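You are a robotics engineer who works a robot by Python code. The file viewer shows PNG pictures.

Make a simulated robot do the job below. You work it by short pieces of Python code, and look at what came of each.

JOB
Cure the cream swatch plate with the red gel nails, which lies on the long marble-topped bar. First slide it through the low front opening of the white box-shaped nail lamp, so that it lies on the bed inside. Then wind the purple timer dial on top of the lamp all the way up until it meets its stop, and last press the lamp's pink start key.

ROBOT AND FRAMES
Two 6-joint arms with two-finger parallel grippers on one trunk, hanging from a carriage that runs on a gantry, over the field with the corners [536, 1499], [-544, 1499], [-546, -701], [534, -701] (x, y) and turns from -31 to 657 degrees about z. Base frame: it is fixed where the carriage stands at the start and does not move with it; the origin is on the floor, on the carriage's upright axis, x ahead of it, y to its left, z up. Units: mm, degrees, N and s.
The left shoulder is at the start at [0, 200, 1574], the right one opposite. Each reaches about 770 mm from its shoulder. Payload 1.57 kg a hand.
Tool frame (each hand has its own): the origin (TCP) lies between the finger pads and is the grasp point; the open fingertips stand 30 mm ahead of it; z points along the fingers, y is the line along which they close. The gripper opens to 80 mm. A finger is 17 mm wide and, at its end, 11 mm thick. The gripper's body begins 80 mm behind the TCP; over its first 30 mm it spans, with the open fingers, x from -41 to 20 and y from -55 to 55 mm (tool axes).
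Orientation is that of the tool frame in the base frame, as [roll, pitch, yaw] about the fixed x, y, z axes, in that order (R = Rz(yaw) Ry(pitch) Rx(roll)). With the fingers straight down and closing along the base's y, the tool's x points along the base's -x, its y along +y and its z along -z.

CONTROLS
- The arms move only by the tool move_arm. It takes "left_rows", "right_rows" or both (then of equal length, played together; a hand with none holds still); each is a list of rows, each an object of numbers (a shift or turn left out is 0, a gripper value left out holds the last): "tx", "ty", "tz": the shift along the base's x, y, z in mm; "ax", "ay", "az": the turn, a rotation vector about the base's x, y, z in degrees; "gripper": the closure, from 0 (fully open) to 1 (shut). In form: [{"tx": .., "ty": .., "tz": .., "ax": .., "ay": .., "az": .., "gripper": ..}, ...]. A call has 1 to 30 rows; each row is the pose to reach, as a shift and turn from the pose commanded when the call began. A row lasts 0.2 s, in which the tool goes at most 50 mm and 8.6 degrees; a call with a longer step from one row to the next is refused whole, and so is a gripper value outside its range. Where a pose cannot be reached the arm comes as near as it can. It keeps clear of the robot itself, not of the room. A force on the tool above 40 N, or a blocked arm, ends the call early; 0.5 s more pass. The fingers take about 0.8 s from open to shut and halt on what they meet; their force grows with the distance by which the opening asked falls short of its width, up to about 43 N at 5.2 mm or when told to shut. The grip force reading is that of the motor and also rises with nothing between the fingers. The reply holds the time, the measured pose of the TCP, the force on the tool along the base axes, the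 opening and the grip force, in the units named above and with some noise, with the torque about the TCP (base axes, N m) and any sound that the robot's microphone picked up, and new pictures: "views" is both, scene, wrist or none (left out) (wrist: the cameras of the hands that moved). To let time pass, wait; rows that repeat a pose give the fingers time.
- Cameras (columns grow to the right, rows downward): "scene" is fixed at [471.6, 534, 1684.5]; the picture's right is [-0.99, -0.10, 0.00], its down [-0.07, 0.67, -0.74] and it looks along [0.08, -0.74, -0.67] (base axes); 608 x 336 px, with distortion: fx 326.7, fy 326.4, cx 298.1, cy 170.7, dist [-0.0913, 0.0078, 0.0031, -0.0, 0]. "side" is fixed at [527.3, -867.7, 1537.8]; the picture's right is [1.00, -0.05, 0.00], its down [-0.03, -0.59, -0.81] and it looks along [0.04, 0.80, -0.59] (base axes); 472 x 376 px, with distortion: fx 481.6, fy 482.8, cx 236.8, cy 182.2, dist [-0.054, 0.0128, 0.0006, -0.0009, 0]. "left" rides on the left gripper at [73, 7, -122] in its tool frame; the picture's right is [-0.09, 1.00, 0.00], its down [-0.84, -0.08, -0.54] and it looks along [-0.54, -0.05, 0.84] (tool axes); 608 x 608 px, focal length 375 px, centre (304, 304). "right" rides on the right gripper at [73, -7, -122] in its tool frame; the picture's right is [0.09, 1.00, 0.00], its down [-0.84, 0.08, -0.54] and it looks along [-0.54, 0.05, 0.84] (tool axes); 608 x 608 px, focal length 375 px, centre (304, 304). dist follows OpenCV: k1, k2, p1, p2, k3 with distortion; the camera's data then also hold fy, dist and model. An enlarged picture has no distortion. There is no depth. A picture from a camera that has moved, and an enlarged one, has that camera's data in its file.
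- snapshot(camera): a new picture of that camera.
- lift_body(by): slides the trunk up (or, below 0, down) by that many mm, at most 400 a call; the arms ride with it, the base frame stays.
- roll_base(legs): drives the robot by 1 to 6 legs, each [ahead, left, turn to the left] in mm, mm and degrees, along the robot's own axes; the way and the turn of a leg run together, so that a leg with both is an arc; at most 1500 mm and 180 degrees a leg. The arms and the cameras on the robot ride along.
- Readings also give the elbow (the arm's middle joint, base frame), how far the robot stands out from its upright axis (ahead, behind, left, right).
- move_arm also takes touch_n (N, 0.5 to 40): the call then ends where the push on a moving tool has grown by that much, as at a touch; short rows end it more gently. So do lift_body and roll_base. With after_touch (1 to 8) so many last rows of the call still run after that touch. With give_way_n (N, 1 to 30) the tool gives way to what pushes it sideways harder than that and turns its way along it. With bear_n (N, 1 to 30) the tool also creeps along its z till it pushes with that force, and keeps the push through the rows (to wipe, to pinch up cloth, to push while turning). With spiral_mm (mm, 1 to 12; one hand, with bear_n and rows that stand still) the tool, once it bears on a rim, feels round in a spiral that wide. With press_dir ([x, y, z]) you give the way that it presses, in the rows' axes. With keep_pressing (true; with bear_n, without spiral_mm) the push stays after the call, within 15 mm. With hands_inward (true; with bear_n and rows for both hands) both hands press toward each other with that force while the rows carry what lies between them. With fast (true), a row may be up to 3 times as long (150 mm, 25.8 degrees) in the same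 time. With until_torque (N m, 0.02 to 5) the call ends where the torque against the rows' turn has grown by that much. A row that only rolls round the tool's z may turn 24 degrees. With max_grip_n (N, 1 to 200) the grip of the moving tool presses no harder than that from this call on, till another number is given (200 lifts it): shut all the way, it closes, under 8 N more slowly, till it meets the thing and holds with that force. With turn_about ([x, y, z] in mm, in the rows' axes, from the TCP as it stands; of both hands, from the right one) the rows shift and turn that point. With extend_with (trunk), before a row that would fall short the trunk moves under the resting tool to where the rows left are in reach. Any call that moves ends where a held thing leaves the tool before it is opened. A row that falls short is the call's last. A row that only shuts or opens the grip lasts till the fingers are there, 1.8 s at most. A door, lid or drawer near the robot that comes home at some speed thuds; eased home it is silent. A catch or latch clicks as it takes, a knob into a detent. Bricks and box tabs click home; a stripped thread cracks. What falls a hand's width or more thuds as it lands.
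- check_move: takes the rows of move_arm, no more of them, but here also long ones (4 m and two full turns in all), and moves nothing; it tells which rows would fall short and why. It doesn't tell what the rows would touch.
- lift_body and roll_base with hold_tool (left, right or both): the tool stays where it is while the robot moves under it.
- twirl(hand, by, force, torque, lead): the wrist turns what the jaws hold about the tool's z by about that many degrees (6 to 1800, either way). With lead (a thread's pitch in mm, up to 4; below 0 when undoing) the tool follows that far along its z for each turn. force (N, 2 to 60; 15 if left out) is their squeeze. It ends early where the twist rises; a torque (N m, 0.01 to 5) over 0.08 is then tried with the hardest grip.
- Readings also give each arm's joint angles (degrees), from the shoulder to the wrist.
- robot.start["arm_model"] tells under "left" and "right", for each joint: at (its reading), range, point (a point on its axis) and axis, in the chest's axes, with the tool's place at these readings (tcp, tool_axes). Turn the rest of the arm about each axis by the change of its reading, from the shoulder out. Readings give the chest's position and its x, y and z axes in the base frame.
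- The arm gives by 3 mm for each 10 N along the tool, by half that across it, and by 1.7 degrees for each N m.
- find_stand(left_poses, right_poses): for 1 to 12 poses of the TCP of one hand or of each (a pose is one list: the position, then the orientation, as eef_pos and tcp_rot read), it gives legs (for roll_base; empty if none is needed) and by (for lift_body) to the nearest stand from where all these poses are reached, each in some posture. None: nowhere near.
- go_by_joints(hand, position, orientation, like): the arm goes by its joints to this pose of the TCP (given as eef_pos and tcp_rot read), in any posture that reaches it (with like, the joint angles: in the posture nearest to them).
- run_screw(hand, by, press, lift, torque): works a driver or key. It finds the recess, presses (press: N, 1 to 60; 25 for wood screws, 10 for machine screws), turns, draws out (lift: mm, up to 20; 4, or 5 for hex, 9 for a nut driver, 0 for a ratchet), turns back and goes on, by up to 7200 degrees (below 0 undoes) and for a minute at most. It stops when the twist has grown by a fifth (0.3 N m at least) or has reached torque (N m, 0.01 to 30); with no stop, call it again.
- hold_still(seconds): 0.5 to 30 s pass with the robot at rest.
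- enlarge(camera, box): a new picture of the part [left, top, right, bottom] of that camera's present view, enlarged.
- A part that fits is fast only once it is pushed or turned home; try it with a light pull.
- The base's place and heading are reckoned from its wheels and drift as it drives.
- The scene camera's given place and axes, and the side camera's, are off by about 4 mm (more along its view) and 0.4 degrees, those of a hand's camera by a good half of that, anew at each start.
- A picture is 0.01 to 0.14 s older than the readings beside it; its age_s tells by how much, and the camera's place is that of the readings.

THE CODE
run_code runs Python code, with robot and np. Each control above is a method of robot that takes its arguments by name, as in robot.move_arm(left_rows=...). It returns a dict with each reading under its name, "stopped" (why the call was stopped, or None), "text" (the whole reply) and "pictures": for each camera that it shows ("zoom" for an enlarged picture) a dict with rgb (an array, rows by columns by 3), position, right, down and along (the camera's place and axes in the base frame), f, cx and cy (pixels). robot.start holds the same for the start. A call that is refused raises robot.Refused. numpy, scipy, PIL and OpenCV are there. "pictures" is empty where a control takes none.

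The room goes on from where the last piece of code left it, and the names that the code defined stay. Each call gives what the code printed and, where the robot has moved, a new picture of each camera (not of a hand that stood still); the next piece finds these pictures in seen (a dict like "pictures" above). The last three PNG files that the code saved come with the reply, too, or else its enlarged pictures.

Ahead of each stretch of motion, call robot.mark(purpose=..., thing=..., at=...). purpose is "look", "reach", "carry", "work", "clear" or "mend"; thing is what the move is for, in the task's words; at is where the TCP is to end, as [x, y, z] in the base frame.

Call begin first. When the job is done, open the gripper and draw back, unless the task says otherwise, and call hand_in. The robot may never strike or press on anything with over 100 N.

Request:
begin()

```text
The code runs in /workdir/runs/start0.
time: 0.0
left_eef_pos: [419.7, 200.4, 1000.0]
left_tcp_rot: [-179.9, 28.7, 179.9]
left_wrist_force: [-0.3, -1.0, 0.3]
left_wrist_torque: [0.01, 0.0, 0.0]
left_gripper_width: 80.0
left_gripper_force: 0.0
left_joint angles: [0.0, 11.0, 0.0, 65.9, 0.0, -48.3, 0.0]
left_elbow: [89.9, 197.9, 1282.1]
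right_eef_pos: [345.7, -428.6, 1000.6]
right_tcp_rot: [180.0, 0.0, 180.0]
right_wrist_force: [0.6, 0.4, 0.5]
right_wrist_torque: [-0.02, 0.02, 0.0]
right_gripper_width: 80.2
right_gripper_force: 0.1
right_joint angles: [33.4, 45.9, 0.0, 9.1, 0.0, -55.0, -33.4]
right_elbow: [203.9, -333.9, 1389.0]
trunk travel left (down, up): [-574.0, 62.0]
robot x, y, heading: [-0.1, -1.1, 0.1]
stands out: [442.0, 94.0, 263.0, 483.0]
chest position: [0.2, -0.4, 1575.0]
chest axes: [[1.0, 0.0, 0.0], [0.0, 1.0, 0.0], [0.0, 0.0, 1.0]]
at 0 s; pictures: scene, right, left, side
```

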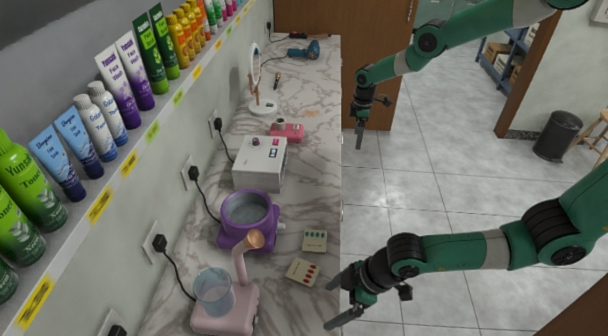

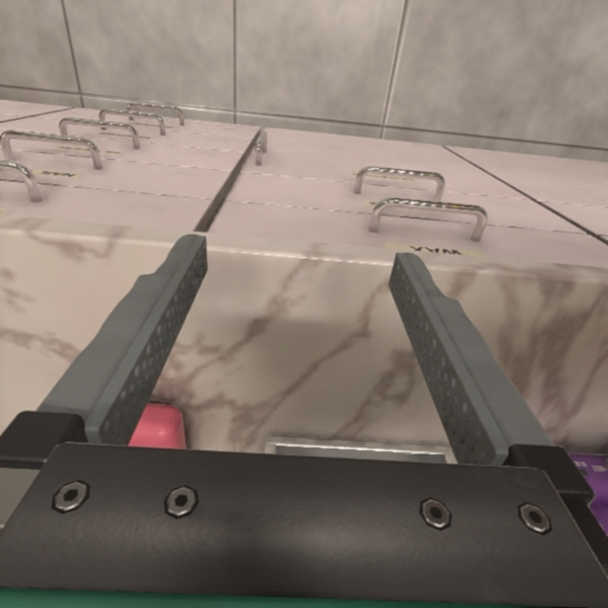

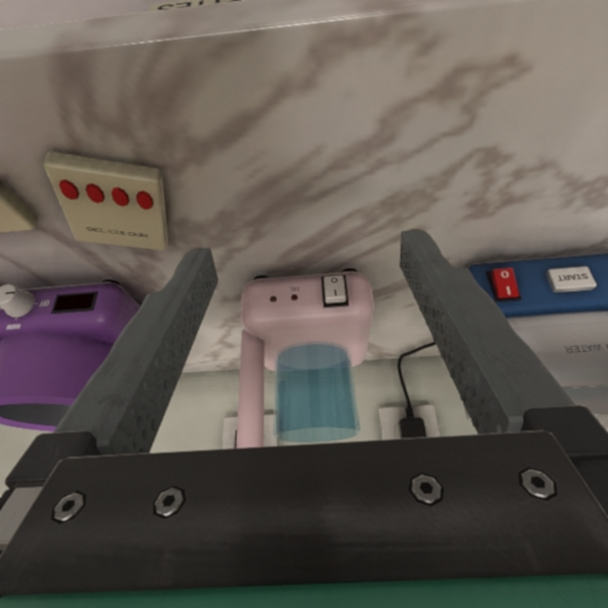

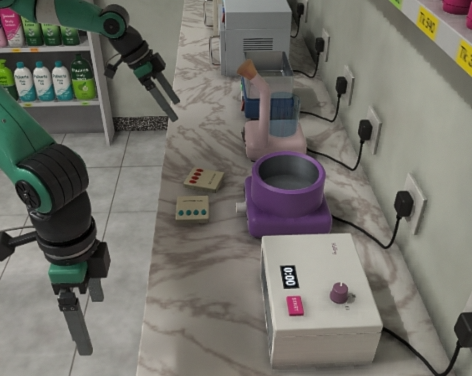

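```python
from PIL import Image
import json
st=robot.start
print(st.keys())
for k,v in st['pictures'].items():
    print(k,{a:(b if a!='rgb' else b.shape) for a,b in v.items()})
print(st['arm_model'])
z1=robot.enlarge(camera='side',box=[160,150,240,230])
z2=robot.enlarge(camera='side',box=[245,220,401,376])
z3=robot.enlarge(camera='scene',box=[270,215,350,295])
for z in (z1,z2,z3): print({a:(b if a!='rgb' else b.shape) for a,b in z['pictures']['zoom'].items()})
```

```text
dict_keys(['stopped', 'text', 'time', 'left_eef_pos', 'left_tcp_rot', 'left_wrist_force', 'left_wrist_torque', 'left_gripper_width', 'left_gripper_force', 'left_joint angles', 'left_elbow', 'right_eef_pos', 'right_tcp_rot', 'right_wrist_force', 'right_wrist_torque', 'right_gripper_width', 'right_gripper_force', 'right_joint angles', 'right_elbow', 'trunk travel left (down, up)', 'robot x, y, heading', 'stands out', 'chest position', 'chest axes', 'pictures', 'arm_model'])
scene {'position': array([ 471.6,  534. , 1684.5]), 'right': array([-0.9948, -0.1019,  0.    ]), 'down': array([-0.0683,  0.6669, -0.742 ]), 'along': array([ 0.0756, -0.7381, -0.6704]), 'f': 326.7, 'cx': 298.1, 'cy': 170.7, 'fy': 326.4, 'dist': array([-0.0913,  0.0078,  0.0031, -0.    ,  0.    ]), 'model': 'radial', 'age_s': 0.094, 'rgb': (336, 608, 3)}
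right {'position': array([ 273.1, -434.8, 1120.6]), 'right': array([-9.270e-02,  9.957e-01, -4.000e-04]), 'down': array([0.8362, 0.078 , 0.5429]), 'along': array([ 0.5406,  0.05  , -0.8398]), 'f': 375.2, 'cx': 304.0, 'cy': 304.0, 'age_s': 0.093, 'rgb': (608, 608, 3)}
left {'position': array([ 297.1,  206.1, 1072.9]), 'right': array([0.0839, 0.9955, 0.0447]), 'down': array([ 0.4742, -0.0793,  0.8769]), 'along': array([ 0.8765, -0.0524, -0.4787]), 'f': 375.2, 'cx': 304.0, 'cy': 304.0, 'age_s': 0.113, 'rgb': (608, 608, 3)}
side {'position': array([ 527.3, -867.7, 1537.8]), 'right': array([ 0.9986, -0.0521,  0.    ]), 'down': array([-0.0309, -0.5924, -0.8051]), 'along': array([ 0.042 ,  0.804 , -0.5932]), 'f': 481.6, 'cx': 236.8, 'cy': 182.2, 'fy': 482.8, 'dist': array([-0.054 ,  0.0128,  0.0006, -0.0009,  0.    ]), 'model': 'radial', 'age_s': 0.087, 'rgb': (376, 472, 3)}
{'left': {'at': [0.01, 11.01, 0.0, 65.9, 0.0, -48.26, -0.01], 'range': [[-107.0, 107.0], [-66.0, 124.0], [0.0, 0.0], [2.0, 147.0], [-164.0, 164.0], [-55.0, 115.0], [-172.0, 172.0]], 'point': [[0.0, 199.6, 95.2], [0.0, 199.6, 0.0], [17.4, 199.6, -89.2], [90.7, 199.6, -290.9], [156.4, 199.6, -340.5], [312.1, 199.6, -376.7], [345.7, 199.6, -438.1]], 'axis': [[0.0, 0.0, 1.0], [0.0001, -1.0, 0.0], [0.0, 0.0, 0.0], [0.0001, -1.0, 0.0], [-0.974, -0.0001, 0.2264], [0.0001, -1.0, 0.0], [-0.4795, 0.0, 0.8776]], 'slides': [False, False, False, False, False, False, False], 'tcp': [420.0, 199.6, -574.2], 'tool_axes': [[-0.8776, 0.0, -0.4795], [0.0, 1.0, 0.0], [0.4795, 0.0, -0.8776]]}, 'right': {'at': [33.43, 45.86, 0.0, 9.15, 0.0, -55.0, -33.43], 'range': [[-107.0, 107.0], [-66.0, 124.0], [0.0, 0.0], [2.0, 147.0], [-164.0, 164.0], [-55.0, 115.0], [-172.0, 172.0]], 'point': [[0.0, -199.6, 95.2], [0.0, -199.6, 0.0], [54.4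, -235.5, -63.3], [200.8, -332.1, -187.0], [236.3, -355.5, -257.5], [345.6, -427.7, -349.2], [345.6, -427.7, -419.2]], 'axis': [[0.0, 0.0, -1.0], [-0.5509, -0.8346, 0.0], [0.0, 0.0, 0.0], [-0.5509, -0.8346, 0.0], [0.6837, -0.4513, -0.5735], [-0.5509, -0.8346, 0.0], [0.0, -0.0001, -1.0]], 'slides': [False, False, False, False, False, False, False], 'tcp': [345.6, -427.7, -574.2], 'tool_axes': [[-1.0, -0.0001, 0.0], [-0.0001, 1.0, -0.0001], [0.0, -0.0001, -1.0]]}}
{'position': array([ 527.3, -867.7, 1537.8]), 'right': array([ 0.9986, -0.0521,  0.    ]), 'down': array([-0.0309, -0.5924, -0.8051]), 'along': array([ 0.042 ,  0.804 , -0.5932]), 'f': 2268.2, 'cx': 409.5, 'cy': 151.3, 'age_s': 0.087, 'rgb': (376, 472, 3)}
{'position': array([ 527.3, -867.7, 1537.8]), 'right': array([ 0.9986, -0.0521,  0.    ]), 'down': array([-0.0309, -0.5924, -0.8051]), 'along': array([ 0.042 ,  0.804 , -0.5932]), 'f': 1144.4, 'cx': 28.0, 'cy': -89.6, 'age_s': 0.087, 'rgb': (376, 472, 3)}
{'position': array([ 471.6,  534. , 1684.5]), 'right': array([-0.9948, -0.1019,  0.    ]), 'down': array([-0.0683,  0.6669, -0.742 ]), 'along': array([ 0.0756, -0.7381, -0.6704]), 'f': 1333.3, 'cx': 254.6, 'cy': -181.1, 'age_s': 0.094, 'rgb': (333, 608, 3)}
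at 0 s; pictures: 002_zoom.png, 003_zoom.png, 004_zoom.png
```

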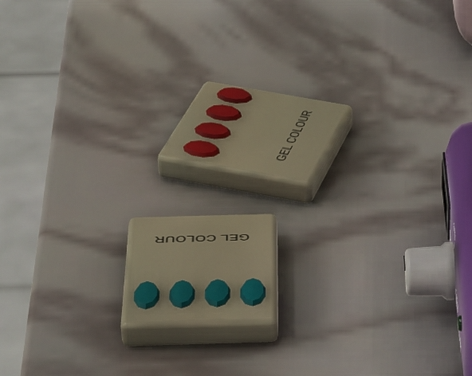

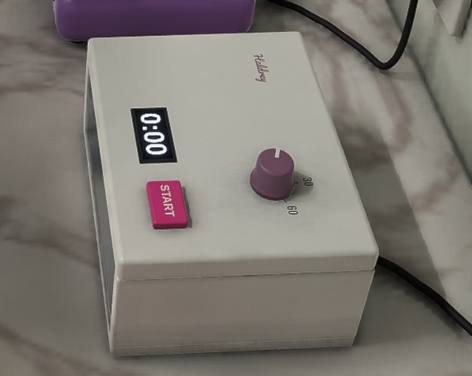

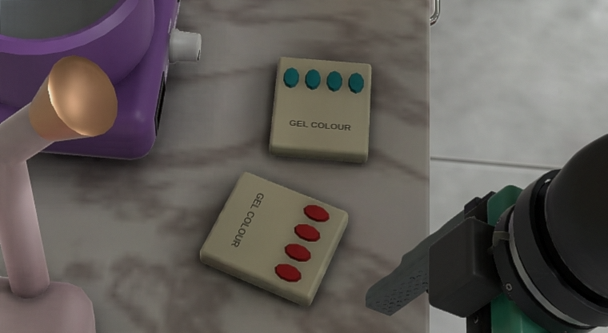

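```python
z4=robot.enlarge(camera='scene',box=[205,130,315,200])
z5=robot.enlarge(camera='left',box=[20,120,200,300])
z6=robot.enlarge(camera='right',box=[240,330,480,570])
for z in (z4,z5,z6): print({a:(b if a!='rgb' else b.shape) for a,b in z['pictures']['zoom'].items()})
```

```text
{'position': array([ 471.6,  534. , 1684.5]), 'right': array([-0.9948, -0.1019,  0.    ]), 'down': array([-0.0683,  0.6669, -0.742 ]), 'along': array([ 0.0756, -0.7381, -0.6704]), 'f': 1539.5, 'cx': 485.4, 'cy': 194.1, 'age_s': 0.094, 'rgb': (333, 608, 3)}
{'position': array([ 297.1,  206.1, 1072.9]), 'right': array([0.0839, 0.9955, 0.0447]), 'down': array([ 0.4742, -0.0793,  0.8769]), 'along': array([ 0.8765, -0.0524, -0.4787]), 'f': 1267.4, 'cx': 959.3, 'cy': 621.5, 'age_s': 0.113, 'rgb': (608, 608, 3)}
{'position': array([ 273.1, -434.8, 1120.6]), 'right': array([-9.270e-02,  9.957e-01, -4.000e-04]), 'down': array([0.8362, 0.078 , 0.5429]), 'along': array([ 0.5406,  0.05  , -0.8398]), 'f': 950.5, 'cx': 162.1, 'cy': -65.9, 'age_s': 0.093, 'rgb': (608, 608, 3)}
at 0 s; pictures: 005_zoom.png, 006_zoom.png, 007_zoom.png
```

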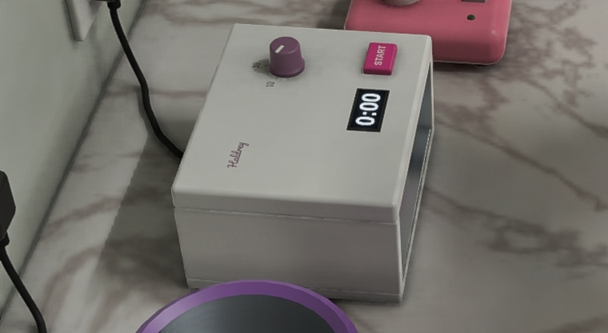

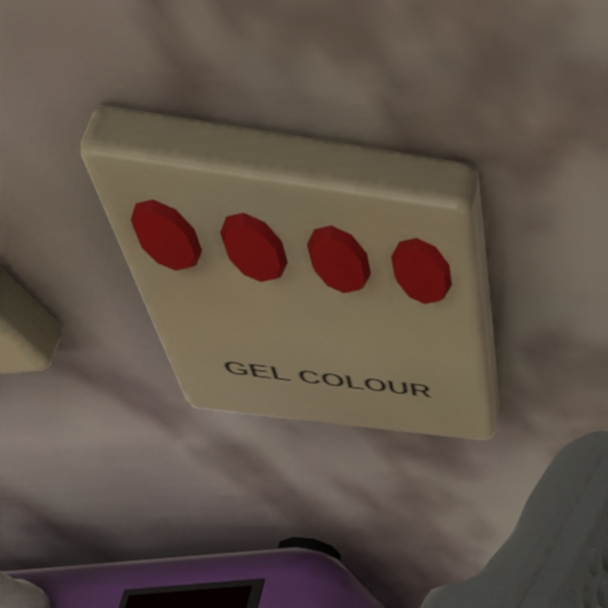

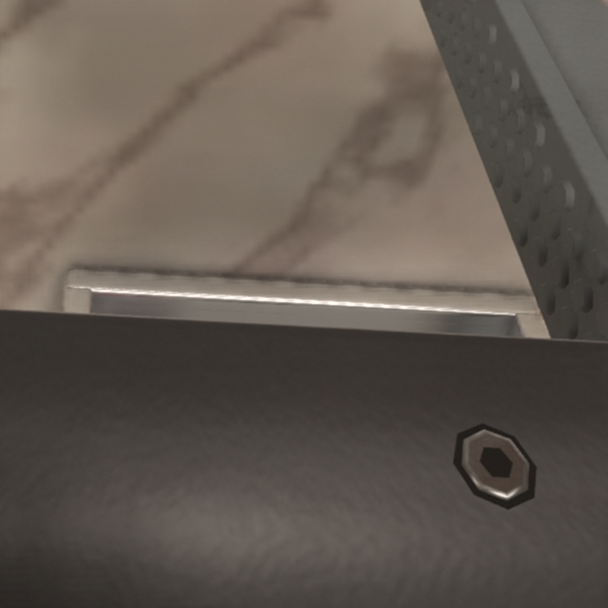

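```python
def cam(z,k='zoom'): return z['pictures'][k]
def ray(c,uv):
    u,v=uv
    if 'dist' in c:
        import cv2
        K=np.array([[c['f'],0,c['cx']],[0,c['fy'],c['cy']],[0,0,1]])
        x,y=cv2.undistortPoints(np.array([[[u,v]]],float),K,np.array(c['dist']))[0,0]
    else:
        x=(u-c['cx'])/c['f']; y=(v-c['cy'])/c['f']
    d=np.array(c['along'])+x*np.array(c['right'])+y*np.array(c['down'])
    return np.array(c['position'],float),d/np.linalg.norm(d)
def tri(*obs):
    A=np.zeros((3,3));b=np.zeros(3);R=[]
    for c,uv in obs:
        o,d=ray(c,uv);M=np.eye(3)-np.outer(d,d);A+=M;b+=M@o;R.append((o,M))
    p=np.linalg.solve(A,b)
    return p.round(1),[round(float(np.linalg.norm(M@(p-o))),1) for o,M in R]
def onz(c,uv,z):
    o,d=ray(c,uv);return (o+d*(z-o[2])/d[2]).round(1)
def proj(c,p):
    q=np.array(p,float)-c['position'];zz=q@c['along']
    return np.array([c['cx']+c['f']*(q@c['right'])/zz,c['cy']+c['f']*(q@c['down'])/zz]).round(1)
c1,c2,c3,c4,c5,c6=[cam(z) for z in (z1,z2,z3,z4,z5,z6)]
print('nails')
for a,b,c in zip([(201,149),(212,131),(224,113),(235,95)],[(316,213),(307,232),(298,252),(288,272)],[(166,235),(253,247),(339,259),(421,271)]):
    print(tri((c1,a),(c3,b),(c5,c)),tri((c1,a),(c3,b)))
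print('corners top')
for a,b,c in [((158,157),(349,211),(83,150)),((207,82),(311,299),(474,207)),((352,106),(199,254),(494,437)),((315,191),(243,172),(190,405))]:
    print(tri((c1,a),(c3,b),(c5,c)),tri((c1,a),(c3,b)))
print('lamp top')
for a,b in [((88,38),(397,207)),((299,31),(173,192)),((378,255),(234,24)),((118,265),(431,36))]:
    print(tri((c2,a),(c4,b)))
print('dial top',tri((c2,(275,162)),(c4,(285,46))))
print('key',tri((c2,(167,203)),(c4,(380,56))))
print('display',tri((c2,(154,135)),(c4,(368,110))))
print('teal',tri((c1,(146,294)),(c3,(356,83))),tri((c1,(253,291)),(c3,(291,77))))
```

```text
nails
(array([475.1,  37.4, 873.7]), [3.7, 5.3, 2.4]) (array([476. ,  37.5, 875.4]), [4.3, 4.3])
(array([480.2,  52.5, 873.7]), [3.7, 5.2, 2.2]) (array([481.1,  52.5, 875.3]), [4.3, 4.3])
(array([485.6,  68. , 873.6]), [3.3, 4.7, 2.1]) (array([486.4,  67.9, 875.2]), [3.9, 3.9])
(array([491. ,  83.2, 873.8]), [3.3, 4.8, 2.2]) (array([491.8,  83.1, 875.5]), [3.9, 3.9])
corners top
(array([453.6,  33.7, 872.6]), [3.2, 4.6, 2.2]) (array([454.3,  33.1, 874.4]), [3.7, 3.7])
(array([475.9,  99.9, 871.7]), [2.8, 3.6, 1.5]) (array([476.3,  99.1, 872.9]), [3.0, 3.0])
(array([551. ,  74.4, 871.4]), [3.9, 5.0, 1.8]) (array([551.6,  74.8, 872.6]), [4.3, 4.3])
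(array([529.9,   6.8, 869.6]), [2.8, 3.9, 1.5]) (array([530.4,   7.4, 870.2]), [3.3, 3.3])
lamp top
(array([ 608.7, -244.1,  959.4]), [4.4, 4.4])
(array([ 767.4, -243. ,  958.7]), [4.7, 4.7])
(array([ 768. , -443.6,  958.8]), [6.0, 6.0])
(array([ 609.3, -444.2,  959.9]), [5.8, 5.8])
dial top (array([ 713.9, -388.4,  982.5]), [5.5, 5.5])
key (array([ 644. , -404.8,  966.7]), [5.5, 5.5])
display (array([ 644.3, -344.1,  962.2]), [5.1, 5.1])
teal (array([453.7, -73.5, 876. ]), [4.5, 4.5]) (array([502.1, -73.7, 876.1]), [4.5, 4.5])
at 0 s; pictures: none, as the robot has not moved
```

```python
from PIL import ImageDraw
from scipy.spatial.transform import Rotation as Rot
def Rm(rpy): return Rot.from_euler('xyz',rpy,degrees=True).as_matrix()
za=robot.enlarge(camera='side',box=[40,285,130,365])
zb=robot.enlarge(camera='side',box=[125,60,205,130])
zc=robot.enlarge(camera='scene',box=[310,100,410,156])
zd=robot.enlarge(camera='scene',box=[300,270,420,336])
ze=robot.enlarge(camera='side',box=[225,228,315,303])
zf=robot.enlarge(camera='side',box=[225,298,315,373])
def tips(s,h):
    p=np.array(s[h+'_eef_pos']);R=Rm(s[h+'_tcp_rot']);w=s[h+'_gripper_width']/2
    return [p+R@np.array([x,sg*y,30]) for sg in(-1,1) for y in (w,w+11) for x in(-8.5,8.5)]
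def draw(c,pts,s=2):
    im=Image.fromarray(c['rgb']);im=im.resize((im.width*s,im.height*s),Image.LANCZOS);d=ImageDraw.Draw(im)
    for p in pts:
        u,v=proj(c,p)*s;d.ellipse([u-2,v-2,u+2,v+2],fill='red')
    return im
def cat(ims,name):
    W=sum(i.width for i in ims);H=max(i.height for i in ims);o=Image.new('RGB',(W,H));x=0
    for i in ims:o.paste(i,(x,0));x+=i.width
    o.save(name)
cat([draw(cam(za),tips(st,'right'),1),draw(cam(zb),tips(st,'left'),1)],'a.png')
cat([draw(cam(zc),tips(st,'right'),1),draw(cam(zd),tips(st,'left'),1)],'b.png')
cat([draw(cam(ze),[],1),draw(cam(zf),[],1)],'c.png')
```

```text
at 0 s; pictures: a.png, b.png, c.png
```

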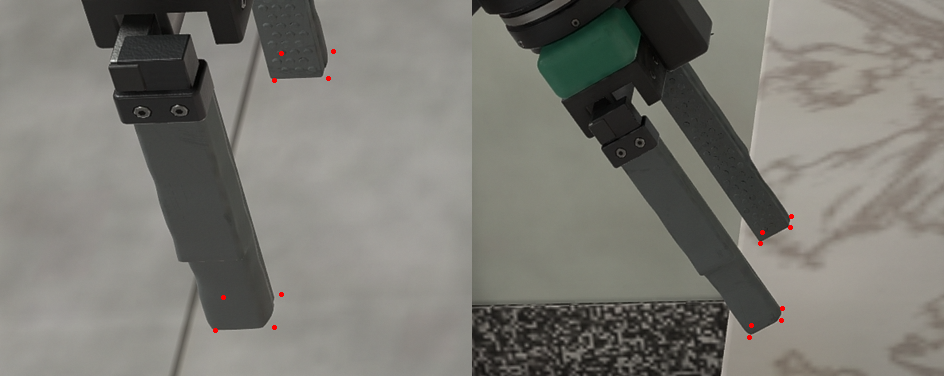

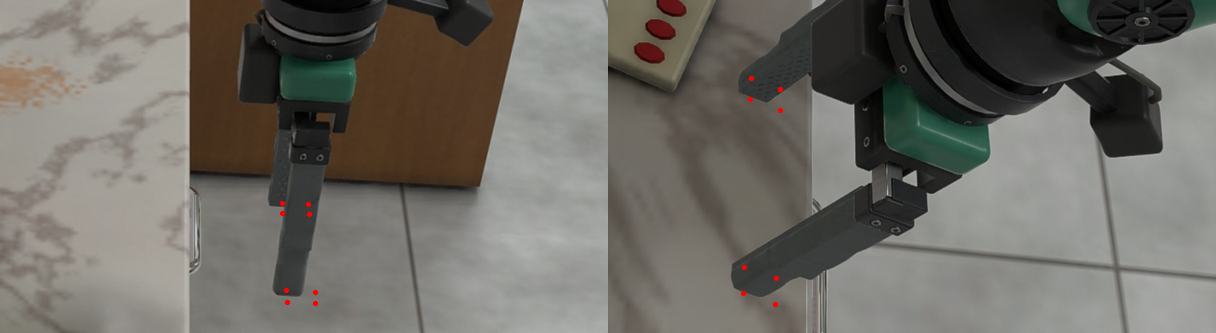

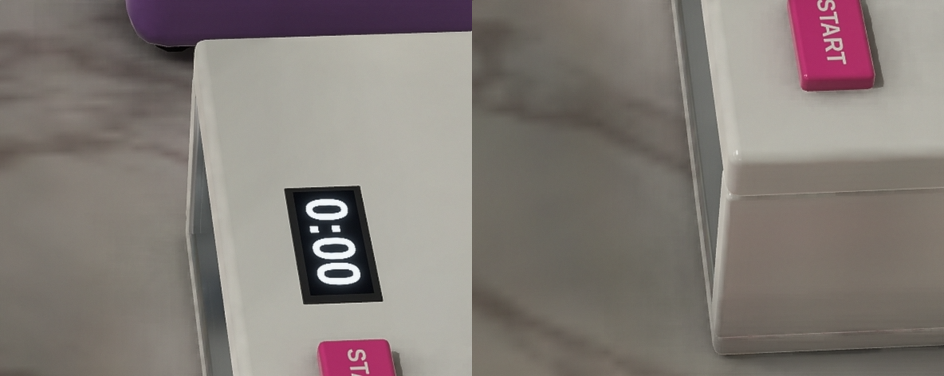

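```python
from scipy.optimize import least_squares
def adj(c,x):
    R=Rot.from_rotvec(x[3:6],degrees=True).as_matrix();d=dict(c)
    d['position']=c['position']+x[:3]
    for k in('right','down','along'):d[k]=R@c[k]
    return d
def projf(c,p):
    q=np.array(p,float)-c['position'];zz=q@c['along']
    return np.array([c['cx']+c['f']*(q@c['right'])/zz,c['cy']+c['f']*(q@c['down'])/zz])
tR=np.mean(tips(st,'right'),0);tL=np.mean(tips(st,'left'),0)
known=[(0,cam(za),tR,(-3,-2)),(0,cam(zb),tL,(-0.5,-2.5)),(1,cam(zc),tR,(-11.5,-7)),(1,cam(zd),tL,(-10.5,-7.5))]
pts=[]
for a,b,c in zip([(201,149),(212,131),(224,113),(235,95)],[(316,213),(307,232),(298,252),(288,272)],[(166,235),(253,247),(339,259),(421,271)]):
    pts.append([(0,c1,a),(1,c3,b),(2,c5,c)])
for a,b in [((275,162),(285,46)),((167,203),(380,56)),((154,135),(368,110))]: pts.append([(0,c2,a),(1,c4,b)])
for a,b in [((146,294),(356,83)),((253,291),(291,77))]: pts.append([(0,c1,a),(1,c3,b)])
P0=np.array([tri(*[(c,uv) for i,c,uv in o])[0] for o in pts])
def res(x):
    X=x[:18].reshape(3,6);P=x[18:].reshape(-1,3);r=[]
    for i in range(3):
        s=1 if i<2 else .55
        r+=list(X[i,:3]/(3*s))+list(X[i,3:]/(.27*s))
    for i,c,p,off in known: r+=list((projf(adj(c,X[i]),p)-projf(c,p)-off)/2.0)
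    for o,p in zip(pts,P):
        for i,c,uv in o: r+=list((projf(adj(c,X[i]),p)-uv)/1.0)
    return np.array(r)
sol=least_squares(res,np.r_[np.zeros(18),P0.ravel()])
X=sol.x[:18].reshape(3,6);print(X.round(2),sol.cost);print(sol.x[18:].reshape(-1,3).round(1))
S=lambda c:adj(c,X[0]);C=lambda c:adj(c,X[1]);L=lambda c:adj(c,X[2])
for a,b,c in [((158,157),(349,211),(83,150)),((207,82),(311,299),(474,207)),((352,106),(199,254),(494,437)),((315,191),(243,172),(190,405))]:
    print('plate',tri((S(c1),a),(C(c3),b),(L(c5),c)))
for a,b in [((88,38),(397,207)),((299,31),(173,192)),((378,255),(234,24)),((118,265),(431,36))]:
    print('lamp',tri((S(c2),a),(C(c4),b)))
def ony(c,uv,y):
    o,d=ray(c,uv);return (o+d*(y-o[1])/d[1]).round(1)
def onx(c,uv,x):
    o,d=ray(c,uv);return (o+d*(x-o[0])/d[0]).round(1)
for uv in [(262,160),(256,195),(246,341),(245,354)]: print('side wall',ony(S(cam(zf)),uv,-448))
sd=S(st['pictures']['side']);sc=C(st['pictures']['scene']);rc=st['pictures']['right'];lc=L(st['pictures']['left'])
for z in (855,860,865):
    print(z,'edge',onz(S(c1),(68,0),z),onz(S(c1),(22,375),z),onz(C(c3),(429,100),z),onz(rc,(300,256),z),onz(rc,(600,272),z),onz(lc,(300,22),z))
    print('  lamp bottom',onz(c6,(68,269),z),onz(c6,(535,297),z))
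```

```text
[[ 0.27 -0.1   1.31 -0.09 -0.15  0.04]
 [-1.14 -0.05 -1.57  0.13  0.28 -0.23]
 [ 0.48  0.86 -0.45  0.04 -0.    0.03]] 3.932164582933034
[[ 472.8   39.3  872.8]
 [ 478.1   54.5  872.8]
 [ 483.6   69.9  872.7]
 [ 488.9   85.   872.9]
 [ 710.7 -387.5  979.6]
 [ 640.7 -403.4  963.6]
 [ 641.1 -342.6  959.3]
 [ 450.4  -71.3  873.2]
 [ 498.9  -71.7  873.4]]
plate (array([451.5,  35.7, 871.7]), [0.3, 0.8, 0.7])
plate (array([473.9, 101.7, 870.9]), [0.9, 1.5, 1.2])
plate (array([548.8,  76.1, 870.5]), [0.2, 0.5, 0.5])
plate (array([527.7,   8.8, 868.6]), [0.9, 1.5, 1.1])
lamp (array([ 605.6, -242.4,  956.6]), [0.4, 0.4])
lamp (array([ 764.4, -242.2,  956.2]), [0.6, 0.6])
lamp (array([ 764.8, -443. ,  955.9]), [0.1, 0.1])
lamp (array([ 605.9, -442.7,  956.4]), [0.5, 0.5])
side wall [ 605.8 -448.   965.7]
side wall [ 604.9 -448.   949.4]
side wall [ 605.4 -448.   875.6]
side wall [ 605.5 -448.   868.6]
855 edge [394.2 207.5 855. ] [ 395.2 -103.2  855. ] [395.  -74.8 855. ] [ 400.1 -426.2  855. ] [ 391.8 -186.4  855. ] [396.8 206.5 855. ]
  lamp bottom [ 618.9 -443.4  855. ] [ 618.8 -237.3  855. ]
860 edge [395.1 199.7 860. ] [ 396.1 -108.8  860. ] [395.5 -71.1 860. ] [ 397.7 -426.4  860. ] [ 389.6 -191.1  860. ] [394.5 206.5 860. ]
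  lamp bottom [ 612.4 -443.3  860. ] [ 612.3 -241.   860. ]
865 edge [396.1 191.8 865. ] [ 397.1 -114.4  865. ] [395.9 -67.4 865. ] [ 395.3 -426.5  865. ] [ 387.3 -195.8  865. ] [392.2 206.5 865. ]
  lamp bottom [ 605.9 -443.1  865. ] [ 605.8 -244.8  865. ]
at 0 s; pictures: none, as the robot has not moved
```

```python
zg=robot.enlarge(camera='scene',box=[100,0,400,168])
zh=robot.enlarge(camera='scene',box=[308,0,608,168])
zi=robot.enlarge(camera='side',box=[310,270,380,326])
```

```text
at 0 s; pictures: 014_zoom.png, 015_zoom.png, 016_zoom.png
```

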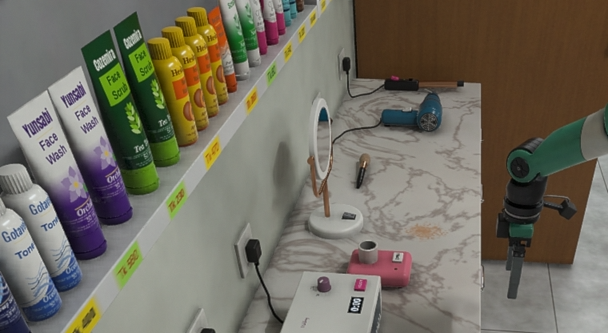

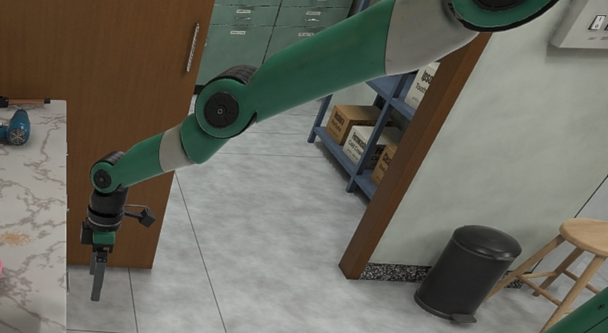

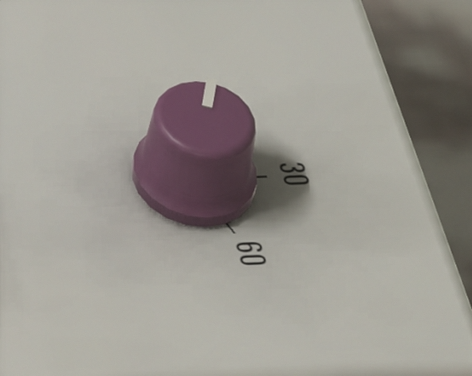

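```python
print('door',onz(C(cam(zh)),(152,268),0),onz(C(cam(zh)),(70,266),0),'bar end',onz(C(cam(zh)),(66,100),860),'frame',onz(C(cam(zh)),(345,277),0))
print('wall',onz(sd,(400,260),860),onz(sd,(330,100),860))
def xz(c,uv):
    o,d=ray(c,uv);return o[[0,2]],d[[0,2]]
def isect(a,b):
    t=np.linalg.solve(np.c_[a[1],-b[1]],b[0]-a[0]);return (a[0]+t[0]*a[1]).round()
print('shelf low edge',isect(xz(sd,(440,52)),xz(C(cam(zg)),(200,185))))
ci=S(cam(zi))
ctr=onz(ci,(205,116),979.6);print(ctr,'ptr',onz(ci,(212,83),979.6)-ctr,'R',onz(ci,(156,116),979.6)-ctr,onz(ci,(254,116),979.6)-ctr)
for n,uv in [('30',(267,177)),('60',(234,232)),('skirtL',(134,170)),('skirtR',(257,175))]:
    v=onz(ci,uv,957)-ctr;print(n,v,np.degrees(np.arctan2(v[1],v[0])))
v=onz(C(c4),(270,84),957)-ctr;print('10',v,np.degrees(np.arctan2(v[1],v[0])))
print('key',[onz(S(c2),uv,963.6) for uv in[(147,181),(181,180),(187,224),(153,225)]])
print('waxknob',tri((S(c1),(405,270)),(C(c3),(200,47))))
print('nozzle',tri((sd,(246,68)),(sc,(254,238))))
print('pinkbox',onz(C(cam(zg)),(410,285),870),onz(C(cam(zg)),(410,250),900),'mirror',onz(C(cam(zg)),(335,222),870))
AM=st['arm_model']
def fk(h,q,full=False):
    m=AM[h];R=np.eye(3);t=np.zeros(3);P=[]
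    for i in range(7):
        p=np.array(m['point'][i]);P.append(R@p+t);a=np.array(m['axis'][i])
        if np.linalg.norm(a)<.5: continue
        Ri=Rot.from_rotvec(a/np.linalg.norm(a)*(q[i]-m['at'][i]),degrees=True).as_matrix()
        t=t+R@(p-Ri@p);R=R@Ri
    out=(R@np.array(m['tcp'])+t,R@np.array(m['tool_axes']).T)
    return out+(P,) if full else out
def Rz(a):return Rot.from_euler('z',a,degrees=True).as_matrix()
def ori(pitch,head): return Rm([180,pitch,180+head])
def ik(h,p,R,stand,q0=None):
    bx,by,hd,bz=stand;Rb=Rz(hd);pl=Rb.T@(np.array(p,float)-[bx,by,bz]);Rl=Rb.T@R
    idx=[0,1,3,4,5,6];rg=np.array(AM[h]['range'])[idx]
    q0=np.array(AM[h]['at'] if q0 is None else q0,float)
    def f(x):
        q=np.zeros(7);q[idx]=x;a,B=fk(h,q);return np.r_[a-pl,Rot.from_matrix(B@Rl.T).as_rotvec(degrees=True)*3]
    s=least_squares(f,np.clip(q0[idx],rg[:,0]+.01,rg[:,1]-.01),bounds=(rg[:,0],rg[:,1]));q=np.zeros(7);q[idx]=s.x
    return q.round(0),round(float(np.linalg.norm(s.fun)),1)
print(ori(45,-19).round(2))
for T in (80,100,130,160):
    print(T,'pick',ik('left',[462,67,890],ori(45,-19),(0,0,0,1575-T)))
    for bx in (100,150,200):
        print('   ',bx,'pre',ik('left',[510,-343,915],ori(45,0),(bx,-480,0,1575-T)),'in',ik('left',[630,-343,897],ori(45,0),(bx,-480,0,1575-T)))
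for bx in (280,320,360):
    for bz in (1575,1605,1630): print(bx,bz,ik('left',[711,-388,995],ori(0,0),(bx,-520,0,bz)),ik('left',[711,-388,1035],ori(0,0),(bx,-520,0,bz)),ik('left',[641,-403,990],ori(0,0),(bx,-520,0,bz)))
```

```text
door [ -129.6 -1929.3     0. ] [  295.  -1902.7     0. ] bar end [  395.7 -1846.8   860. ] frame [-1103.8 -1952.2     0. ]
wall [ 883.6 -221.3  860. ] [887.7 463.8 860. ]
shelf low edge [ 737. 1376.]
[ 711.5 -386.6  979.6] ptr [3.9 9.7 0. ] R [-11.1   0.5   0. ] [11.2 -0.6  0. ]
30 [ 17.7   0.5 -22.6] 1.618094532737451
60 [  6.3 -15.  -22.6] -67.21759426951847
skirtL [-12.8   4.  -22.6] 162.64597536373861
skirtR [ 15.5   1.2 -22.6] 4.426971647479561
10 [  9.   18.1 -22.6] 63.561709190249715
key [array([ 630.4, -385.3,  963.6]), array([ 652.3, -385.6,  963.6]), array([ 650.5, -420.2,  963.6]), array([ 629.4, -419.9,  963.6])]
waxknob (array([567.9, -79.8, 889.7]), [0.1, 0.1])
nozzle (array([ 601. ,  130. , 1112.5]), [0.6, 0.6])
pinkbox [ 552.6 -532.8  870. ] [ 561.2 -626.2  900. ] mirror [ 766.4 -776.9  870. ]
[[-0.67  0.33  0.67]
 [ 0.23  0.95 -0.23]
 [-0.71  0.   -0.71]]
80 pick (array([ -15.,   30.,    0.,   14.,   97.,   -3., -100.]), 7.6)
    100 pre (array([-14.,   4.,   0.,  64., -24., -25.,  32.]), 0.0) in (array([ -9.,  35.,   0.,  14., -44.,  -7.,  50.]), 35.4)
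    150 pre (array([-17.,  -6.,   0.,  74., -27., -28.,  37.]), 0.0) in (array([-11.,  30.,   0.,  14., -85.,  -7.,  93.]), 4.9)
    200 pre (array([-23., -14.,   0.,  82., -33., -29.,  46.]), 0.0) in (array([-13.,  11.,   0.,  48., -32., -18.,  40.]), 0.0)
100 pick (array([-15.,  22.,   0.,  35.,  15., -12., -18.]), 0.0)
    100 pre (array([-14.,   2.,   0.,  72., -20., -31.,  27.]), 0.0) in (array([ -9.,  36.,   0.,  14., -44.,  -8.,  50.]), 20.6)
    150 pre (array([-17.,  -8.,   0.,  82., -23., -33.,  32.]), 0.0) in (array([-11.,  22.,   0.,  38., -28., -17.,  35.]), 0.0)
    200 pre (array([-23., -16.,   0.,  89., -29., -34.,  41.]), 0.0) in (array([-13.,   8.,   0.,  59., -23., -24.,  30.]), 0.0)
130 pick (array([-15.,  15.,   0.,  54.,   7., -25., -10.]), 0.0)
    100 pre (array([-14.,  -0.,   0.,  82., -16., -38.,  23.]), 0.0) in (array([-10.,  34.,   0.,  22., -30., -14.,  36.]), 0.0)
    150 pre (array([-17., -10.,   0.,  91., -19., -40.,  27.]), 0.0) in (array([-11.,  16.,   0.,  56., -17., -28.,  23.]), 0.0)
    200 pre (array([-23., -18.,   0.,  98., -25., -40.,  36.]), 0.0) in (array([-13.,   5.,   0.,  71., -17., -33.,  24.]), 0.0)
160 pick (array([-15.,  12.,   0.,  67.,   6., -34.,  -8.]), 0.0)
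    100 pre (array([-14.,  -2.,   0.,  91., -14., -46.,  20.]), 0.0) in (array([-10.,  26.,   0.,  48., -14., -29.,  19.]), 0.0)
    150 pre (array([-17., -11.,   0., 100., -17., -47.,  24.]), 0.0) in (array([-11.,  13.,   0.,  68., -13., -37.,  18.]), 0.0)
    200 pre (array([-23., -20.,   0., 107., -22., -47.,  32.]), 0.0) in (array([-13.,   3.,   0.,  81., -14., -41.,  20.]), 0.0)
280 1575 (array([ -9.,  44.,   0.,  14.,  -0., -55.,   9.]), 14.4) (array([ -9.,  53.,   0.,   2.,  -0., -55.,   9.]), 1.8) (array([-13.,  46.,   0.,   2.,  -0., -52.,  13.]), 16.2)
280 1605 (array([ -9.,  41.,   0.,  14.,  -0., -49.,   9.]), 29.2) (array([ -9.,  46.,   0.,  11.,  -0., -55.,   9.]), 10.0) (array([-13.,  35.,   0.,  19.,  -0., -55.,  13.]), 2.9)
280 1630 (array([ -9.,  38.,   0.,  14.,  -0., -44.,   9.]), 42.9) (array([ -9.,  42.,   0.,  14.,  -0., -52.,   9.]), 21.6) (array([-13.,  35.,   0.,  14.,  -0., -47.,  13.]), 10.7)
320 1575 (array([-10.,  48.,   0.,   2.,  -0., -51.,  10.]), 4.7) (array([-10.,  51.,   0.,   2.,  -0., -55.,  10.]), 26.7) (array([-14.,   9.,   0.,  60.,  -0., -55.,  14.]), 60.9)
320 1605 (array([-10.,  39.,   0.,  14.,  -0., -52.,  10.]), 7.9) (array([-10.,  49.,   0.,   2.,  -0., -53.,  10.]), 9.3) (array([-14.,  41.,   0.,   2.,  -0., -48.,  14.]), 20.3)
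320 1630 (array([-10.,  36.,   0.,  14.,  -0., -46.,  10.]), 21.5) (array([-10.,  41.,   0.,  14.,  -0., -55.,  10.]), 0.3) (array([-14.,  27.,   0.,  27.,  -0., -55.,  14.]), 6.2)
360 1575 (array([-11.,  46.,   0.,   2.,  -0., -54.,  11.]), 25.1) (array([-11.,   3.,   0.,  75.,   0., -55.,  11.]), 84.7) (array([-16.,  -5.,   0.,  78.,  -0., -55.,  16.]), 64.0)
360 1605 (array([-11.,  37.,   0.,  15.,  -0., -55.,  11.]), 12.4) (array([-11.,  47.,   0.,   2.,  -0., -55.,  11.]), 30.1) (array([-16.,   4.,   0.,  62.,  -0., -55.,  16.]), 46.2)
360 1630 (array([-11.,  35.,   0.,  14.,  -0., -49.,  11.]), 1.3) (array([-11.,  44.,   0.,   2.,  -0., -51.,  11.]), 17.8) (array([-16.,  23.,   0.,  29.,  -0., -55.,  16.]), 24.9)
at 0 s; pictures: none, as the robot has not moved
```

```python
print('handle',isect(xz(rc,(430,205)),xz(C(cam(zc)),(200,230))))
PITCH=50
nails=sol.x[18:].reshape(-1,3)[:4]
nd=nails[3]-nails[0];hd=np.degrees(np.arctan2(nd[1],nd[0]))-90;print('heading',hd,'nail mid',nails.mean(0))
u=np.array([np.cos(np.radians(hd)),np.sin(np.radians(hd)),0]);v=np.cross([0,0,1],u)
m=nails.mean(0)
for n,uv in [('rear top edge',(280,180)),('rear bottom',(290,134)),('left edge',(135,280)),('right edge',(489,320)),('front',(340,423))]:
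    for z in (872,860):
        d=onz(L(c5),uv,z)-m;print(n,z,round(d@u,1),round(d@v,1))
T=160
print('pre',ik('left',[420,82,985],ori(PITCH,hd),(0,0,0,1575)),ik('left',[420,82,985],ori(PITCH,hd),(0,0,0,1575-T)))
print('pre2',ik('left',[420,82,965],ori(PITCH,hd),(0,0,0,1575)),ik('left',[420,82,965],ori(PITCH,hd),(0,0,0,1575-T)))
print('pick',ik('left',[463,67,887],ori(PITCH,hd),(0,0,0,1575-T)))
for T in (140,150,160):
  print(T,'lift',ik('left',[380,115,922],ori(PITCH,15),(0,0,0,1575-T)),ik('left',[380,115,922],ori(PITCH,-5),(0,0,0,1575-T)))
  for sdn in [(95,-360,-15),(95,-390,-15),(85,-400,-13)]:
    print('  ',sdn,[ik('left',[x,-343,z],ori(PITCH,0),sdn+(1575-T,)) for x,z in[(490,915),(520,902),(632,895)]])
```

```text
handle [378. 765.]
heading -19.405994806292142 nail mid [480.83732748  62.1762075  872.82746779]
rear top edge 872 -19.1 0.2
rear top edge 860 -7.0 -4.3
rear bottom 872 -31.3 4.2
rear bottom 860 -19.9 -0.1
left edge 872 16.1 -34.3
left edge 860 30.3 -40.8
right edge 872 13.8 37.0
right edge 860 27.9 34.7
front 872 59.5 -0.5
front 860 76.3 -5.1
pre (array([-13.,   9.,   0.,  49.,  29., -10., -33.]), 0.0) (array([-13.,  -1.,   0., 104.,   6., -53.,  -8.]), 0.0)
pre2 (array([ -13.,   15.,    0.,   33.,  110.,   -5., -114.]), 0.0) (array([-13.,  -1.,   0.,  99.,   6., -48.,  -8.]), 0.0)
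pick (array([-14.,  11.,   0.,  64.,   9., -26., -12.]), 0.0)
140 lift (array([-31.,  -2.,   0.,  85., -44., -52.,  65.]), 0.0) (array([-18.,  -8.,   0.,  91., -18., -35.,  24.]), 0.0)
   (95, -360, -15) [(array([-31.,  -3.,   0.,  83., -45., -51.,  66.]), 0.0), (array([-26.,   2.,   0.,  74., -46., -45.,  65.]), 0.0), (array([-14.,  27.,   0.,  35., -56., -27.,  73.]), 0.0)]
   (95, -390, -15) [(array([-25.,  -7.,   0.,  87., -43., -47.,  61.]), 0.0), (array([-21.,  -1.,   0.,  79., -43., -42.,  59.]), 0.0), (array([-10.,  22.,   0.,  44., -47., -26.,  61.]), 0.0)]
   (85, -400, -13) [(array([-23.,  -5.,   0.,  86., -40., -45.,  56.]), 0.0), (array([-19.,   0.,   0.,  76., -40., -39.,  56.]), 0.0), (array([-10.,  26.,   0.,  36., -51., -22.,  64.]), 0.0)]
150 lift (array([-31.,  -3.,   0.,  88., -43., -54.,  62.]), 0.0) (array([-18.,  -9.,   0.,  93., -17., -37.,  23.]), 0.0)
   (95, -360, -15) [(array([-31.,  -3.,   0.,  87., -44., -53.,  64.]), 0.0), (array([-26.,   2.,   0.,  78., -44., -47.,  63.]), 0.0), (array([-14.,  25.,   0.,  42., -49., -30.,  65.]), 0.0)]
   (95, -390, -15) [(array([-25.,  -7.,   0.,  91., -41., -49.,  58.]), 0.0), (array([-21.,  -2.,   0.,  82., -41., -44.,  57.]), 0.0), (array([-10.,  20.,   0.,  49., -42., -29.,  55.]), 0.0)]
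   (85, -400, -13) [(array([-23.,  -6.,   0.,  89., -39., -46.,  54.]), 0.0), (array([-19.,  -0.,   0.,  80., -38., -41.,  53.]), 0.0), (array([-10.,  24.,   0.,  43., -43., -26.,  55.]), 0.0)]
160 lift (array([-31.,  -4.,   0.,  91., -42., -55.,  60.]), 1.9) (array([-18.,  -9.,   0.,  96., -16., -39.,  22.]), 0.0)
   (95, -360, -15) [(array([-31.,  -4.,   0.,  90., -42., -55.,  61.]), 0.0), (array([-26.,   1.,   0.,  81., -42., -49.,  60.]), 0.0), (array([-14.,  23.,   0.,  48., -44., -33.,  59.]), 0.0)]
   (95, -390, -15) [(array([-25.,  -8.,   0.,  93., -40., -51.,  56.]), 0.0), (array([-21.,  -3.,   0.,  85., -39., -46.,  55.]), 0.0), (array([-10.,  19.,   0.,  54., -38., -32.,  50.]), 0.0)]
   (85, -400, -13) [(array([-23.,  -6.,   0.,  92., -37., -48.,  52.]), 0.0), (array([-19.,  -1.,   0.,  83., -37., -43.,  51.]), 0.0), (array([-10.,  22.,   0.,  49., -38., -29.,  49.]), 0.0)]
at 0 s; pictures: none, as the robot has not moved
```

```python
last=st
def show(r):
    global last;last=r
    print('stopped:',r['stopped']);print(r['text'])
def pose(h='left'): return np.array(last[h+'_eef_pos'],float),Rm(last[h+'_tcp_rot'])
def mkrows(wps,h='left',v=35,w=7,n=None,grip=None,start=None):
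    p0,R0=start or pose(h);W=[(p0,R0)]+[(np.array(p,float),R) for p,R in wps]
    seg=[max(np.linalg.norm(b[0]-a[0])/v,np.degrees(Rot.from_matrix(b[1]@a[1].T).magnitude())/w,1e-6) for a,b in zip(W,W[1:])]
    cum=np.r_[0,np.cumsum(seg)];n=n or max(2,int(np.ceil(cum[-1]*1.2)));rows=[]
    for i in range(1,n+1):
        t=i/n;s=(0.6*t+0.4*(3*t*t-2*t**3))*cum[-1];k=min(np.searchsorted(cum,s,side='right')-1,len(seg)-1);f=(s-cum[k])/seg[k]
        a,b=W[k],W[k+1];p=a[0]+f*(b[0]-a[0]);R=Rot.from_rotvec(f*Rot.from_matrix(b[1]@a[1].T).as_rotvec()).as_matrix()@a[1]
        d=p-p0;rv=Rot.from_matrix(R@R0.T).as_rotvec(degrees=True)
        row=dict(zip(('tx','ty','tz','ax','ay','az'),[round(float(x),2) for x in np.r_[d,rv]]))
        if grip is not None: row['gripper']=float(grip(t) if callable(grip) else grip)
        rows.append(row)
    return rows
pre=m-55*u;pre[2]=982
print(pre,ik('left',pre,ori(48,hd),(0,0,0,1575)),ik('left',pre,ori(48,hd),(0,0,0,1425)))
rows=mkrows([(pre,ori(48,hd))])
ck=robot.check_move(left_rows=rows);print(len(rows),ck['text'])
```

```text
[428.96199303  80.45049752 982.        ] (array([-13.,  12.,   0.,  45.,  25., -11., -29.]), 0.0) (array([-13.,   1.,   0.,  99.,   6., -53.,  -8.]), 0.0)
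5 every row is in reach
at 0 s; pictures: scene, side
```

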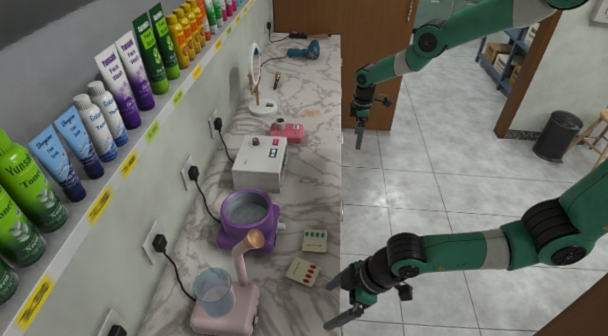

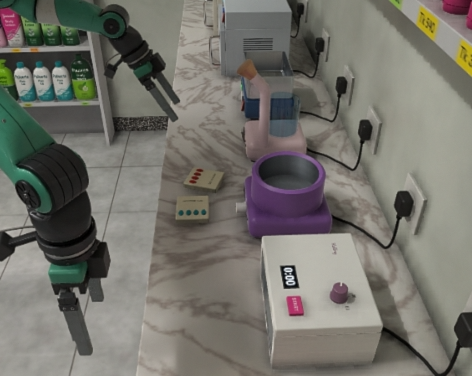

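```python
robot.mark(purpose='reach',thing='cream swatch plate with the red gel nails',at=[463,68,887])
r=robot.move_arm(left_rows=rows);show(r)
if r['stopped'] is None:
    r=robot.lift_body(by=-150,hold_tool='left');show(r)
```

```text
stopped: None
time: 1.8
left_eef_pos: [427.1, 81.0, 981.6]
left_tcp_rot: [180.0, 48.0, 160.9]
left_wrist_force: [0.0, -0.9, 0.4]
left_wrist_torque: [0.01, 0.0, -0.03]
left_gripper_width: 80.0
left_gripper_force: 0.2
left_joint angles: [-13.4, 11.7, 0.0, 46.6, 22.7, -11.4, -26.2]
left_elbow: [92.3, 181.2, 1285.6]
right_eef_pos: [345.6, -428.6, 1000.5]
right_tcp_rot: [180.0, 0.0, 180.0]
right_wrist_force: [0.1, -0.9, -0.3]
right_wrist_torque: [-0.01, 0.03, -0.04]
right_gripper_width: 80.2
right_gripper_force: 0.1
right_joint angles: [33.4, 45.8, 0.0, 9.2, 0.0, -55.0, -33.4]
right_elbow: [203.9, -333.9, 1389.0]
left joints allow a turn about the tool's z of: [150.0, -200.0]
trunk travel left (down, up): [-574.0, 62.0]
robot x, y, heading: [-0.1, -1.1, 0.1]
stands out: [470.0, 94.0, 276.0, 483.0]
chest position: [0.2, -0.4, 1575.0]
chest axes: [[1.0, 0.0, 0.0], [0.0, 1.0, 0.0], [0.0, 0.0, 1.0]]
stopped: None
time: 4.5
left_eef_pos: [426.5, 81.2, 983.1]
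left_tcp_rot: [-179.9, 48.0, 160.9]
left_wrist_force: [1.2, 0.1, 0.5]
left_wrist_torque: [0.02, 0.03, -0.01]
left_gripper_width: 80.0
left_gripper_force: 0.0
left_joint angles: [-13.4, 1.1, 0.0, 99.8, 5.5, -53.2, -7.2]
left_elbow: [41.4, 192.8, 1119.8]
right_eef_pos: [345.3, -427.9, 850.2]
right_tcp_rot: [180.0, 0.0, 180.0]
right_wrist_force: [-0.4, -0.3, 0.5]
right_wrist_torque: [0.03, -0.02, 0.03]
right_gripper_width: 80.2
right_gripper_force: 0.1
right_joint angles: [33.5, 46.0, 0.0, 8.9, 0.0, -54.9, -33.5]
right_elbow: [200.8, -330.3, 1235.1]
trunk travel left (down, up): [-424.0, 212.0]
robot x, y, heading: [-0.1, -1.1, 0.1]
stands out: [469.0, 94.0, 276.0, 483.0]
chest position: [0.9, -0.6, 1423.5]
chest axes: [[1.0, 0.0, 0.0], [0.0, 1.0, 0.0], [0.0, 0.0, 1.0]]
at 4 s; pictures: scene, right, left, side
```

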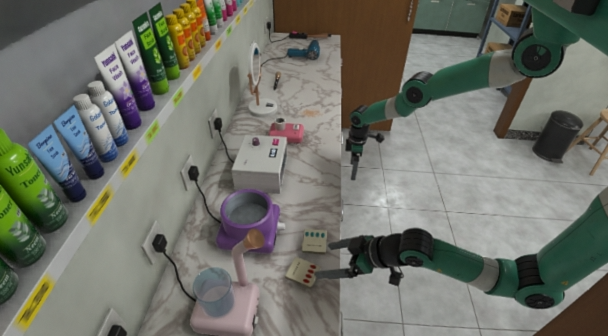

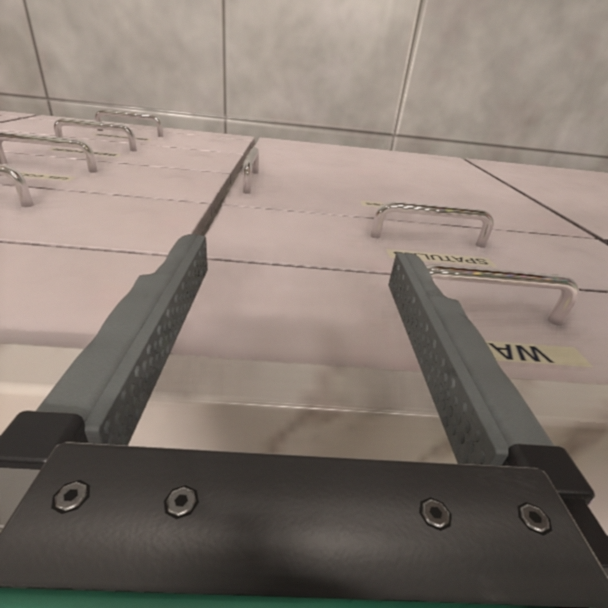

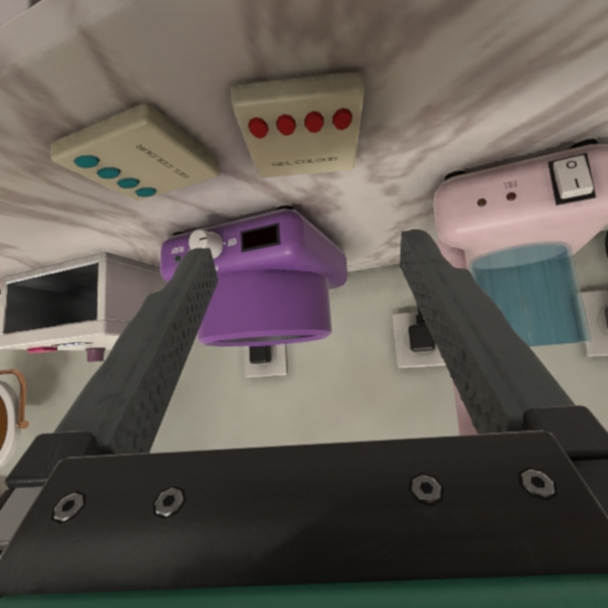

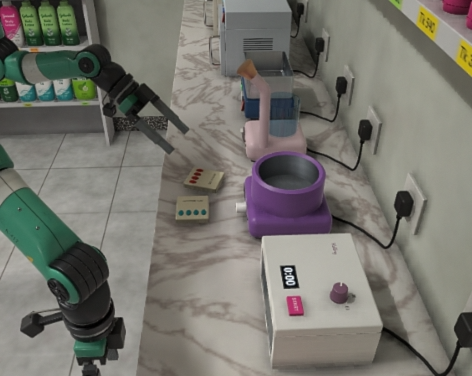

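```python
zj=robot.enlarge(camera='left',box=[210,40,390,220]);cj=cam(zj)
zk=robot.enlarge(camera='left',box=[0,220,160,380]);ckk=cam(zk)
from scipy import ndimage as ndi
def reds(c,minA=200):
    a=c['rgb'].astype(int);mk=(a[...,0]>1.9*a[...,1])&(a[...,0]>1.9*a[...,2])&(a[...,0]>50)
    lb,n=ndi.label(mk);o=[]
    for i in range(1,n+1):
        ys,xs=np.nonzero(lb==i)
        if len(xs)>minA:o.append((xs.mean()+.5,ys.mean()+.5))
    return sorted(o)
rj=reds(cj);r5=reds(c5);r1=sorted(reds(c1),key=lambda p:-p[1])
for a,b,c,n in zip(rj,r5,r1,nails): print(tri((cj,a),(c5,b)),tri((cj,a),(S(c1),c)),onz(cj,a,872.8),n.round(1))
box=[m*[1,1,0]+a*u+b*v+[0,0,z] for a in(-20,60) for b in(-35,35) for z in(860,872)]
lamp=[[605,y,z] for y in(-443,-242) for z in(860,867,942,957)]
draw(cj,box,1).save('a.png');draw(ckk,lamp,1).save('b.png');draw(seen['left'],tips(last,'left'),1).save('c.png')
```

```text
(array([466.8,  43.7, 878.9]), [0.8, 0.8]) (array([473.3,  40.3, 872.6]), [0.4, 0.4]) [473.6  40.5 872.8] [472.8  39.3 872.8]
(array([472.2,  58.3, 878.6]), [0.7, 0.7]) (array([478.5,  55.6, 872.6]), [0.5, 0.5]) [478.9  55.8 872.8] [478.1  54.5 872.8]
(array([477.6,  73. , 878.4]), [0.7, 0.7]) (array([483.8,  70.9, 872.5]), [0.5, 0.5]) [484.2  71.1 872.8] [483.6  69.9 872.7]
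(array([483. ,  87.7, 878.2]), [0.7, 0.7]) (array([488.9,  86.3, 872.6]), [0.6, 0.6]) [489.5  86.5 872.8] [488.9  85.  872.9]
at 4 s; pictures: a.png, b.png, c.png
```

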